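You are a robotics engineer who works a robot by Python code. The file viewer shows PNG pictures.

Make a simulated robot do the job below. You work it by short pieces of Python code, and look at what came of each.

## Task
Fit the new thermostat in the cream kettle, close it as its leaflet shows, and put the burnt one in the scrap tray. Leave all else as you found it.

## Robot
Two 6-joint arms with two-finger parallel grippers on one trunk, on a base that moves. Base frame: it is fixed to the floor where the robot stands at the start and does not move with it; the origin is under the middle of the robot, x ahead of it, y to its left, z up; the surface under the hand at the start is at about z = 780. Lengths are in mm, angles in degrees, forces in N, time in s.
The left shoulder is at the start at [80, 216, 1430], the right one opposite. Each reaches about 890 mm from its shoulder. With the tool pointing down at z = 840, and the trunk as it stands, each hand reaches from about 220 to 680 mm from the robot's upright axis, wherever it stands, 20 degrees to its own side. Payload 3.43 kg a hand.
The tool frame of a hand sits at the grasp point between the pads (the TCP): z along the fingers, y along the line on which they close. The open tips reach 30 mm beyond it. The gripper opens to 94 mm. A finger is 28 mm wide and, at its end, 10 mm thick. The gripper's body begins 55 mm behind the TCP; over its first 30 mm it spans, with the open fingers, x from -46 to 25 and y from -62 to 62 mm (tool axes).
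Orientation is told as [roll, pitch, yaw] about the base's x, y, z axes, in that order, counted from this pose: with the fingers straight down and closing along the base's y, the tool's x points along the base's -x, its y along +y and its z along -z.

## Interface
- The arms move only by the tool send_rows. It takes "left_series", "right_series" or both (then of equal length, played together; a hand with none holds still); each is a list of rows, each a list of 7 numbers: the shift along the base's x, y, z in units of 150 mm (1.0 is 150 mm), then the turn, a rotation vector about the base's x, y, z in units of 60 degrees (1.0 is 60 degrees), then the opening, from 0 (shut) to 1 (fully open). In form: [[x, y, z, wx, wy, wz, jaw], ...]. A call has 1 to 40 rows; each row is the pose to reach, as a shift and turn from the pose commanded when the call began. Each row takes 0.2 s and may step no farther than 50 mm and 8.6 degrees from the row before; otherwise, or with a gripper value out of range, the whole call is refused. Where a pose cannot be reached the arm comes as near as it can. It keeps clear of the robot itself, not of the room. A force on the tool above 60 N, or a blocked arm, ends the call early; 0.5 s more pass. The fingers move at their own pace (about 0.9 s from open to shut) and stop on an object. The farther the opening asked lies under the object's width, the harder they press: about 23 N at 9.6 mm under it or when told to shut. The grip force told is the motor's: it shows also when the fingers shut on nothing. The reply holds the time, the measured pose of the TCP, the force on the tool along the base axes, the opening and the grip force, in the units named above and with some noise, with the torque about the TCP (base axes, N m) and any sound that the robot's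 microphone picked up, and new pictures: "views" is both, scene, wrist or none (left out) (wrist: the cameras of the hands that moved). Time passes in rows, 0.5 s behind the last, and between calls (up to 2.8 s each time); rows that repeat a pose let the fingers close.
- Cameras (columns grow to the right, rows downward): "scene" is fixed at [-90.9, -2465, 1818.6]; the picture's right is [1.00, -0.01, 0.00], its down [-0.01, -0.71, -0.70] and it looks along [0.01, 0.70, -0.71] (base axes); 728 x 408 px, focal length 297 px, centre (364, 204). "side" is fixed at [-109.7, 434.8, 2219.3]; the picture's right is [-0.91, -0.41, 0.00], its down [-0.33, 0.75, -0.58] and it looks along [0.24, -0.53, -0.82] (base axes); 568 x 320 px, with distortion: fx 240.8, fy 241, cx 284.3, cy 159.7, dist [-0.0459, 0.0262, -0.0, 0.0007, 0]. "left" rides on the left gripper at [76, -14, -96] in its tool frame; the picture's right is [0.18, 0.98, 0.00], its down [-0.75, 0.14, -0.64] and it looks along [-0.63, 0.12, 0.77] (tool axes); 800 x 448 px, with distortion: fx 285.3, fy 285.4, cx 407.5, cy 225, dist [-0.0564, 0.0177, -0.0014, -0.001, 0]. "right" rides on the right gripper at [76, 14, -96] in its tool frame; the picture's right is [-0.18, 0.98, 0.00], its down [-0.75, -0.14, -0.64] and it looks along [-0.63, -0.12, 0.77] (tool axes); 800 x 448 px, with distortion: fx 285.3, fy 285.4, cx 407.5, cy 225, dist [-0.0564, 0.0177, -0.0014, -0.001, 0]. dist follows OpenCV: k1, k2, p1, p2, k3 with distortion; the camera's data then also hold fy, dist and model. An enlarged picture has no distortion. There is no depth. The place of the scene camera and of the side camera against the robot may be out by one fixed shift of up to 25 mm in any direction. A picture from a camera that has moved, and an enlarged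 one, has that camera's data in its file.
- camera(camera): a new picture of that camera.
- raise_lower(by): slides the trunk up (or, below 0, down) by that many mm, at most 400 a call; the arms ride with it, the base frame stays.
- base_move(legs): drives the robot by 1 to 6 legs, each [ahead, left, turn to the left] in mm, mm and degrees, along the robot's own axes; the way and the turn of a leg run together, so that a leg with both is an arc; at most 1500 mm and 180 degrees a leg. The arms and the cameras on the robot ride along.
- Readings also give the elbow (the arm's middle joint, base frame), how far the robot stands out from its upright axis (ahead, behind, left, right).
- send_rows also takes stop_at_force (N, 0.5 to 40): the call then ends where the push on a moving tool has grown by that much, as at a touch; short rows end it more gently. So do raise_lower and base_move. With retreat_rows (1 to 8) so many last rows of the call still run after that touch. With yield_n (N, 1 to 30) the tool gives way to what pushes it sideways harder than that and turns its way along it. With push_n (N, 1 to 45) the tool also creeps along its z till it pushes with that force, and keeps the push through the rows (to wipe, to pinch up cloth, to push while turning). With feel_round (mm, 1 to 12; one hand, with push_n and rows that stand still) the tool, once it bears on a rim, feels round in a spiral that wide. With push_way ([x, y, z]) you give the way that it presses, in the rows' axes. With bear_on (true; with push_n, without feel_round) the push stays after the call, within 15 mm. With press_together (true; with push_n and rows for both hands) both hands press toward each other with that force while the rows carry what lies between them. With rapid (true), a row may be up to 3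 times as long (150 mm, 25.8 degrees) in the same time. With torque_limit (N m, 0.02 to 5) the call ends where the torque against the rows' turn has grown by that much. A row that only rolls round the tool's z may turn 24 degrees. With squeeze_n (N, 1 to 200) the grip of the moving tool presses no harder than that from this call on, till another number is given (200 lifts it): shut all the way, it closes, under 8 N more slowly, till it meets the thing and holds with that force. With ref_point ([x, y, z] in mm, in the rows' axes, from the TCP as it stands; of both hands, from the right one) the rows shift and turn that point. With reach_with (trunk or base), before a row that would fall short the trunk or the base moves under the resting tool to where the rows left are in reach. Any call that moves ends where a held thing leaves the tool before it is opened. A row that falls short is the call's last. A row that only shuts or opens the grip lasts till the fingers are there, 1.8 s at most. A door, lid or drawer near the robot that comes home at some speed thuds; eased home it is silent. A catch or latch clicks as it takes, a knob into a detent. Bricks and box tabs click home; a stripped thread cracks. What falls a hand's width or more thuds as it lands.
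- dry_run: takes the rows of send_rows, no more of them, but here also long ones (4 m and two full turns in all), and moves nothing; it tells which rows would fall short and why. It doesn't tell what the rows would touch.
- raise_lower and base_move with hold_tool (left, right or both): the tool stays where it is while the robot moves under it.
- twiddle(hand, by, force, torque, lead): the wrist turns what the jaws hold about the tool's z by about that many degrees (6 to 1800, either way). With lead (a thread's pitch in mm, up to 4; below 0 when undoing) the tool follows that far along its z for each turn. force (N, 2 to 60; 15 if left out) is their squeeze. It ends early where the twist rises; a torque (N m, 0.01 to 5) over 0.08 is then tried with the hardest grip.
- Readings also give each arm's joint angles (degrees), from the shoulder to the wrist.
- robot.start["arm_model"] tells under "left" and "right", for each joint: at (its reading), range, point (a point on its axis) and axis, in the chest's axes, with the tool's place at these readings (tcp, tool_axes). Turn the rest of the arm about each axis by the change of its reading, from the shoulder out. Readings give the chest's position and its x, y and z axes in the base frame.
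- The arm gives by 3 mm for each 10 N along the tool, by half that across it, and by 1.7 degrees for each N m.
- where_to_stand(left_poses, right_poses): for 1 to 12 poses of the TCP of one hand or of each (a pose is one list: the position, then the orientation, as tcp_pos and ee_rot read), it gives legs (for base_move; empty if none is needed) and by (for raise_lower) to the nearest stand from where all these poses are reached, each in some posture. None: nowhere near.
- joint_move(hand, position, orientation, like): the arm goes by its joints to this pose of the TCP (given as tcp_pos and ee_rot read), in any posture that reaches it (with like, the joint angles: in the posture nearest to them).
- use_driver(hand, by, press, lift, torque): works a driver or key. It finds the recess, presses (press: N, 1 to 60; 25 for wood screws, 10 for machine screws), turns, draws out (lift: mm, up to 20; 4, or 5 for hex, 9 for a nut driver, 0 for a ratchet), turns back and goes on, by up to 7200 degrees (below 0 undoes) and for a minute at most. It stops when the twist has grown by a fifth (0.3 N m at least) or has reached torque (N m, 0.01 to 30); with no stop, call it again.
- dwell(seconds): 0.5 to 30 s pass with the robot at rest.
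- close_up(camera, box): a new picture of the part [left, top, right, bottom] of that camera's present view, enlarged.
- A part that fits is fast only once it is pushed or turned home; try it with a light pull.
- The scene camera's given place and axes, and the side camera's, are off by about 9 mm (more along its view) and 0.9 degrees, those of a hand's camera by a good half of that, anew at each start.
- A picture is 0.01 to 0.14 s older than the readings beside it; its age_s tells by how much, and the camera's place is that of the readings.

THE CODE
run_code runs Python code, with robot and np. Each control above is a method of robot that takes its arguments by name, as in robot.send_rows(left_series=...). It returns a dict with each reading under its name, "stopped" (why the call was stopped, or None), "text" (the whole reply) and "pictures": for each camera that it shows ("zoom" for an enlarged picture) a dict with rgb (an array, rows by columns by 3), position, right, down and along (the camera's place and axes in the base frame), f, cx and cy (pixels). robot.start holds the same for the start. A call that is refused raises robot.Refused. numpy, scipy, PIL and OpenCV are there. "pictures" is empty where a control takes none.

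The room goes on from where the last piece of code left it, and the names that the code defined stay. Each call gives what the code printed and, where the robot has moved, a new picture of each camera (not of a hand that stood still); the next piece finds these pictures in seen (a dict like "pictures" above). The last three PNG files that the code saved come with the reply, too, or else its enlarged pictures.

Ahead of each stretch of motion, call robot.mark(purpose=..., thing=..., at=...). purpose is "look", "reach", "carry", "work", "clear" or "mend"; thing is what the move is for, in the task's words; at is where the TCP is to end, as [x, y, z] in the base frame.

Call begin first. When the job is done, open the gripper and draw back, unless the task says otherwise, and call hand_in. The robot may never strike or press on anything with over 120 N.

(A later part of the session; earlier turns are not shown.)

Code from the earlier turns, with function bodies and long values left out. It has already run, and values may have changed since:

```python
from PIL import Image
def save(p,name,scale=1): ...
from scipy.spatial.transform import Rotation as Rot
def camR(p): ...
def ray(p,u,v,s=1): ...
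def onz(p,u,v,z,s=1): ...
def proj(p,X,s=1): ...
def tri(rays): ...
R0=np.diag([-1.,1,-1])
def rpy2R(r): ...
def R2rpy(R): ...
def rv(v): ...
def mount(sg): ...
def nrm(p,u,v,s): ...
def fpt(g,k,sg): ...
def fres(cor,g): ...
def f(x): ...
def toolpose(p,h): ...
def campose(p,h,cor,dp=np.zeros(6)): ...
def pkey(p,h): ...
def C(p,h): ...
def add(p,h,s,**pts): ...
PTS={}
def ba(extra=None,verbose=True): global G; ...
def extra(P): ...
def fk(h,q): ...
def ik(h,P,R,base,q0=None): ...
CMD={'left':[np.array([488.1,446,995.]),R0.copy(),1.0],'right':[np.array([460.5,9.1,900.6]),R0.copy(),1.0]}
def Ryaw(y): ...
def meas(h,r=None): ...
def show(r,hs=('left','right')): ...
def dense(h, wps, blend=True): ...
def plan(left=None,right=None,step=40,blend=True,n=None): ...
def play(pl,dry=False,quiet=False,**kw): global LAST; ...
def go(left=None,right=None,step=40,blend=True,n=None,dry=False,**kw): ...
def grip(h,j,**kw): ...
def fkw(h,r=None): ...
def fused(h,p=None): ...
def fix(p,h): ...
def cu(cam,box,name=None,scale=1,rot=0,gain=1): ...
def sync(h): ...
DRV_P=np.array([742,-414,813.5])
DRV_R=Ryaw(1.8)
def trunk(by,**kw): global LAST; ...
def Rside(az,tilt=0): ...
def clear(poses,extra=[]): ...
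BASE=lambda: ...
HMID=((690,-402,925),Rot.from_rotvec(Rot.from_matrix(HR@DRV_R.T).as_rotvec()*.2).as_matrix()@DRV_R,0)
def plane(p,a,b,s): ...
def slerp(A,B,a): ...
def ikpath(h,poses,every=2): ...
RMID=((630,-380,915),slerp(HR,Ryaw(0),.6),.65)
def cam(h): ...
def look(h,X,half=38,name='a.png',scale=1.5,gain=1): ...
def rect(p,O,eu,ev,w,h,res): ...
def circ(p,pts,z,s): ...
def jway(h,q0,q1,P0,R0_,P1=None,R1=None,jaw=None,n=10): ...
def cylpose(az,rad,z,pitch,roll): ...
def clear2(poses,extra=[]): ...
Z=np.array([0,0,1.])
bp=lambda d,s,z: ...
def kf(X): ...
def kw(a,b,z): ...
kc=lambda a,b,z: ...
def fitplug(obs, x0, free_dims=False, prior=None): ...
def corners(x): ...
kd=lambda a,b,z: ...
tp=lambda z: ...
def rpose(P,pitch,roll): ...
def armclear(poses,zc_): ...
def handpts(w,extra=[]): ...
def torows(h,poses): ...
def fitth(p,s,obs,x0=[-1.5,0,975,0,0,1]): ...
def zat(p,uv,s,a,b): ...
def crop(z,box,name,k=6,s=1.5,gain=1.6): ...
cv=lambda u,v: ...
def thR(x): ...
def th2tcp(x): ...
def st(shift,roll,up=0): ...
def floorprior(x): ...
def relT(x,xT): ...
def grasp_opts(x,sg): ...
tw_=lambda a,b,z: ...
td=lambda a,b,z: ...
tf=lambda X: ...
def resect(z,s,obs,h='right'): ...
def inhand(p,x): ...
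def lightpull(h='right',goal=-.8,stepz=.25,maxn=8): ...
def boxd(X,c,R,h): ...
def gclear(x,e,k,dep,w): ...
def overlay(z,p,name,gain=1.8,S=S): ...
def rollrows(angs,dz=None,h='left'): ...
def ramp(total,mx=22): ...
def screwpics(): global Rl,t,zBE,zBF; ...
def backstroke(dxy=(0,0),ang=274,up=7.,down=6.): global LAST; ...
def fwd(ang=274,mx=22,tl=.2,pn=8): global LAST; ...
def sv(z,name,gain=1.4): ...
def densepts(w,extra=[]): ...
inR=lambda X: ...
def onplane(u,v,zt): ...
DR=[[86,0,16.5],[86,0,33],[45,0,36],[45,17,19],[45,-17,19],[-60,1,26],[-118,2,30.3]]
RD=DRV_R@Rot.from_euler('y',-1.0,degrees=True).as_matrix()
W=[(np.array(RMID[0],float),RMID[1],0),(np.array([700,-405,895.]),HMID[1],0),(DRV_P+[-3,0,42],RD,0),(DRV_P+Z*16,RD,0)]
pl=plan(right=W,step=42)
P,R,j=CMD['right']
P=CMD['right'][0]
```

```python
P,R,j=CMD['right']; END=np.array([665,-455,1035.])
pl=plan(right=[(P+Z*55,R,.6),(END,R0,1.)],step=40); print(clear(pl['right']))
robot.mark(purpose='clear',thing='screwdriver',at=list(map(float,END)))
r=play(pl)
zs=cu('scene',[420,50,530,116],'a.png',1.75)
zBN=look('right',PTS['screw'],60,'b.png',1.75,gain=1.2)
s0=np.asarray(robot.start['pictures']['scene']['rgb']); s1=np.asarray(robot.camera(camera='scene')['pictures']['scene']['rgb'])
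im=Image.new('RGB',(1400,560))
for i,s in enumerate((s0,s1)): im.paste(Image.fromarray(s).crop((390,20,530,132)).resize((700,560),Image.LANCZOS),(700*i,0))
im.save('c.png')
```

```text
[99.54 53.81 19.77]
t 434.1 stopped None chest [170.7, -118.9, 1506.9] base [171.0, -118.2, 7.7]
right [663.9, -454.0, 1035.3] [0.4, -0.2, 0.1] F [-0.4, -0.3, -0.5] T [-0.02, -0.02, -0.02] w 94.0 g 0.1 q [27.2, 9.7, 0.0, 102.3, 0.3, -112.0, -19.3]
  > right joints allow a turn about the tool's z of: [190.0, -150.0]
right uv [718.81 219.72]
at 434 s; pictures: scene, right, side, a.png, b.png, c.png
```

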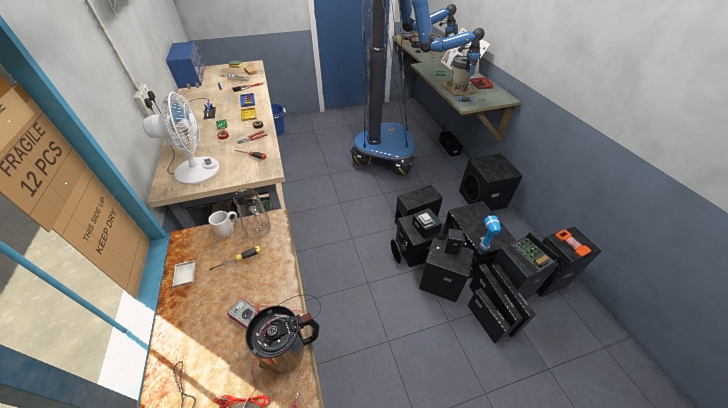

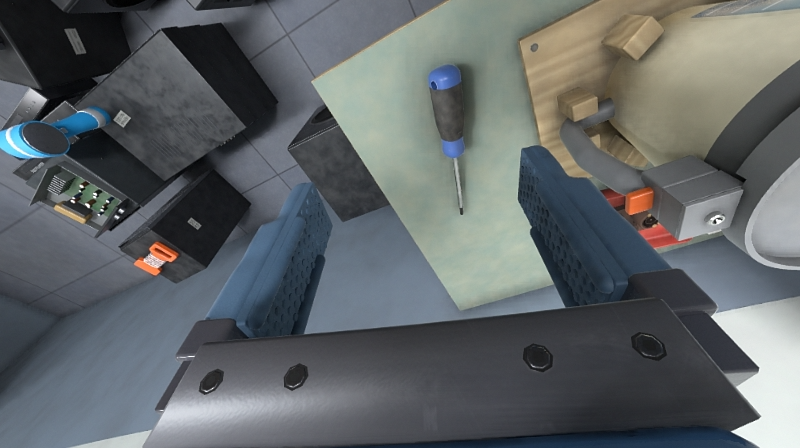

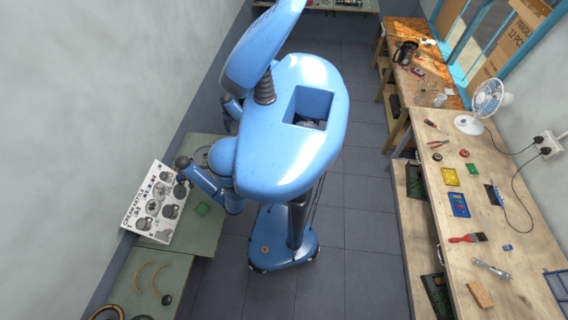

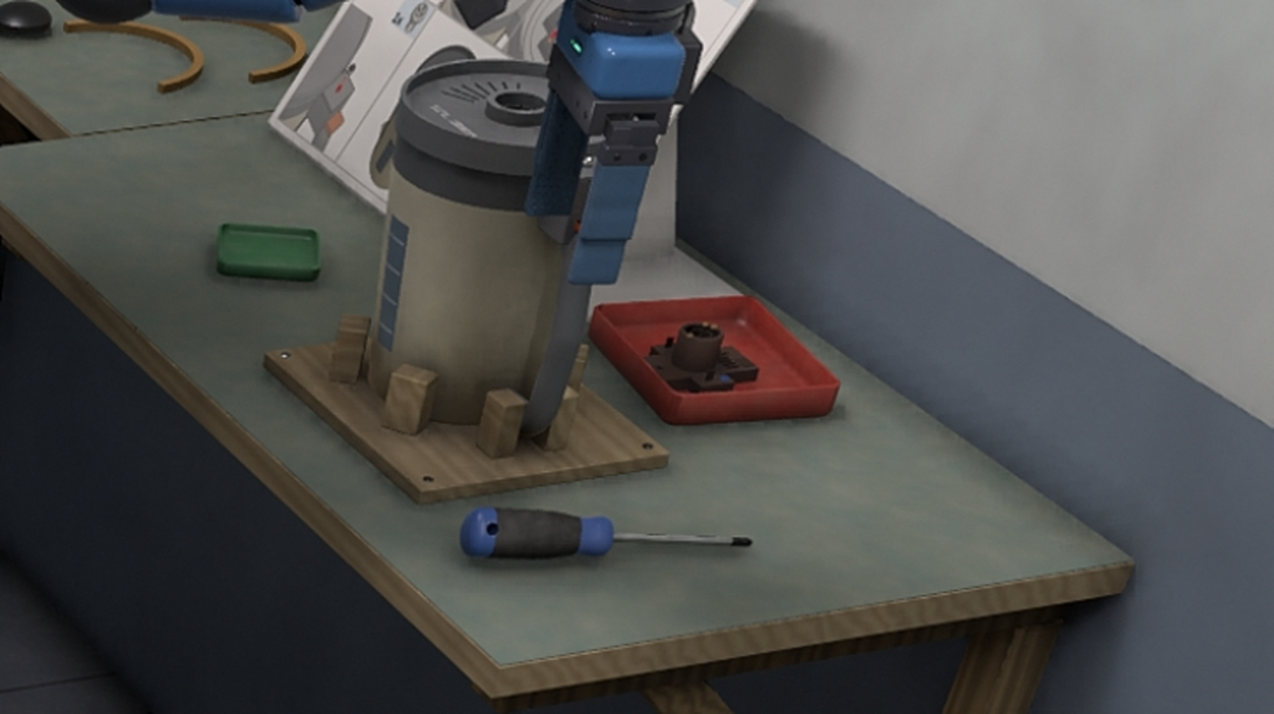

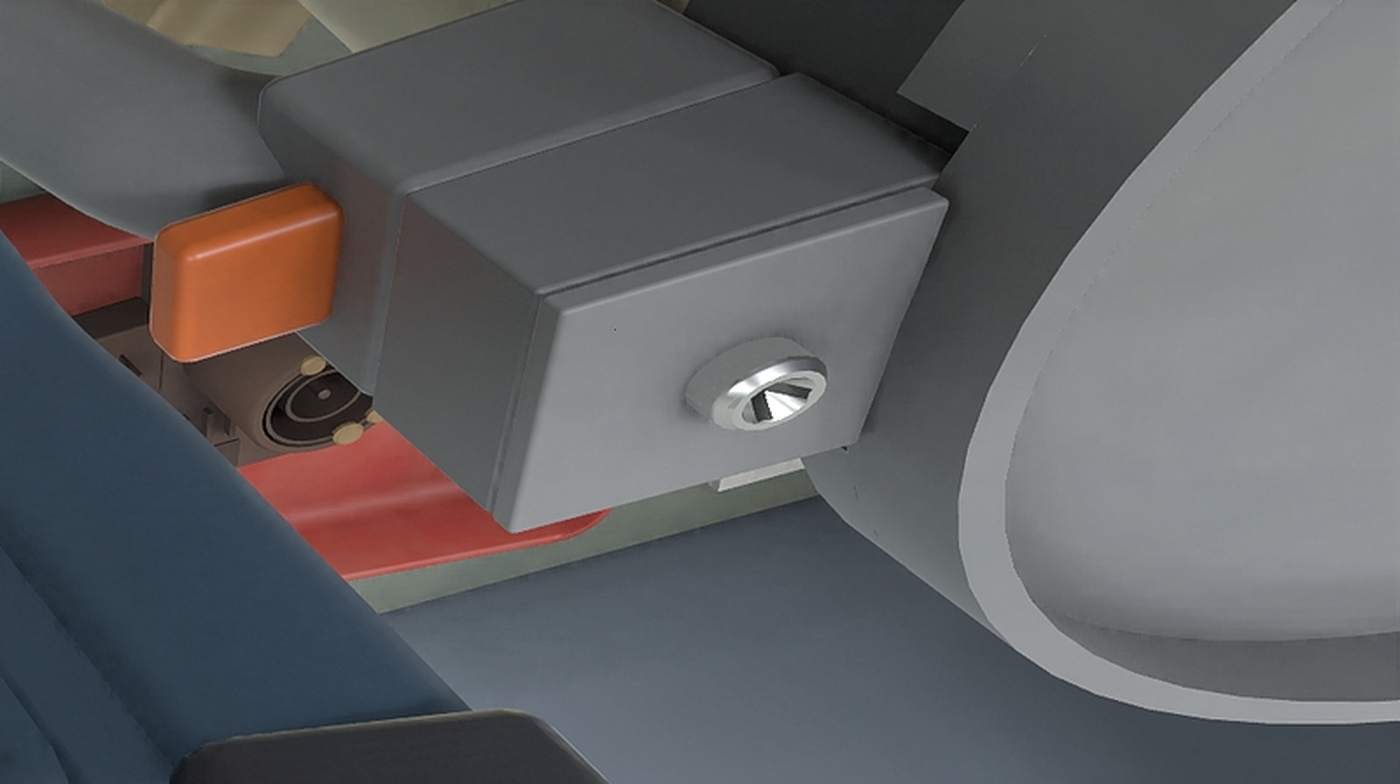

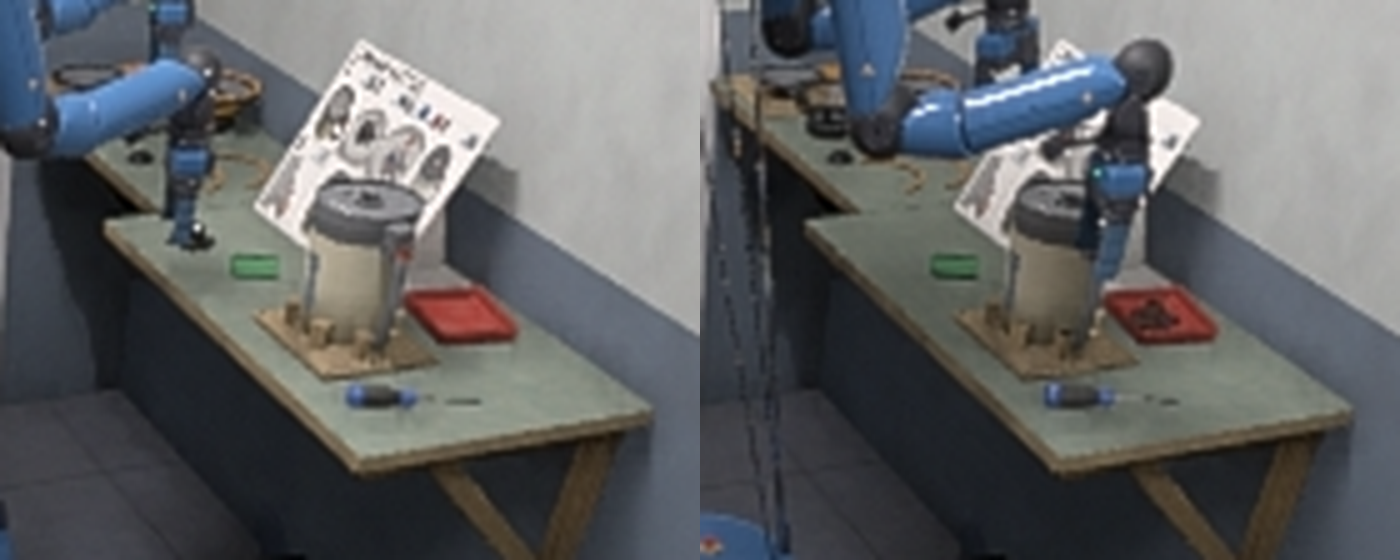

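```python
z=cu('side',[110,150,230,250],'a.png',2.4)
z=cu('left',[400,0,800,300],'b.png',1.75,rot=0)
```

```text
at 434 s; pictures: a.png, b.png
```

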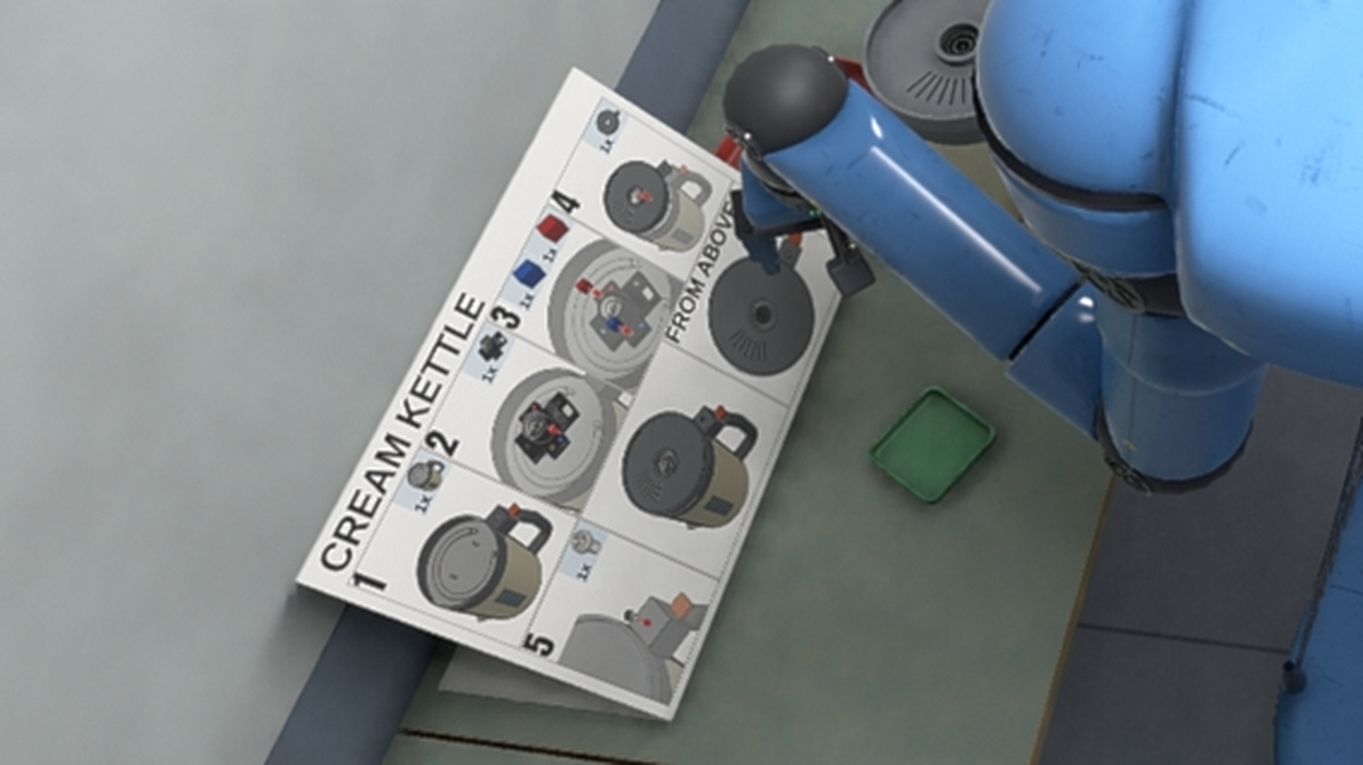

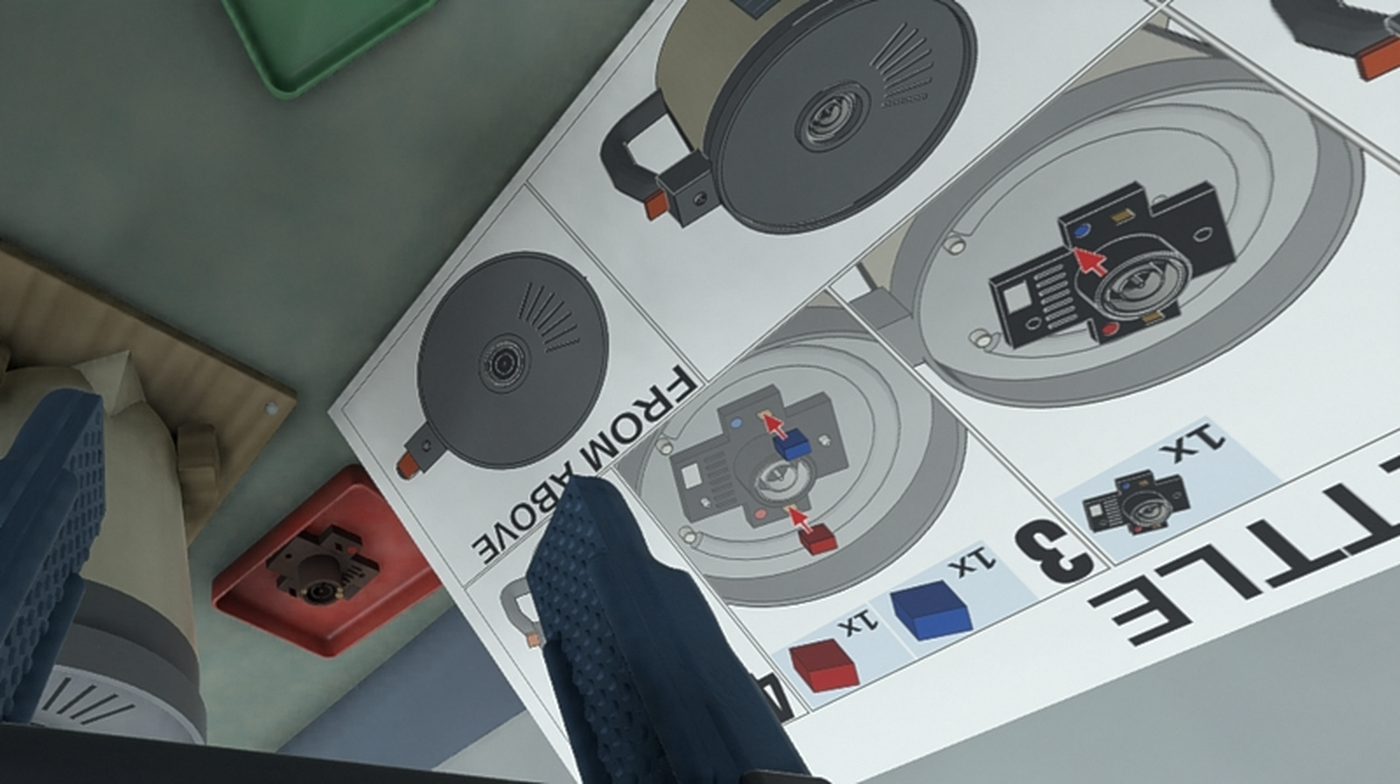

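Request:
hand_in()

```text
Handed in.
```

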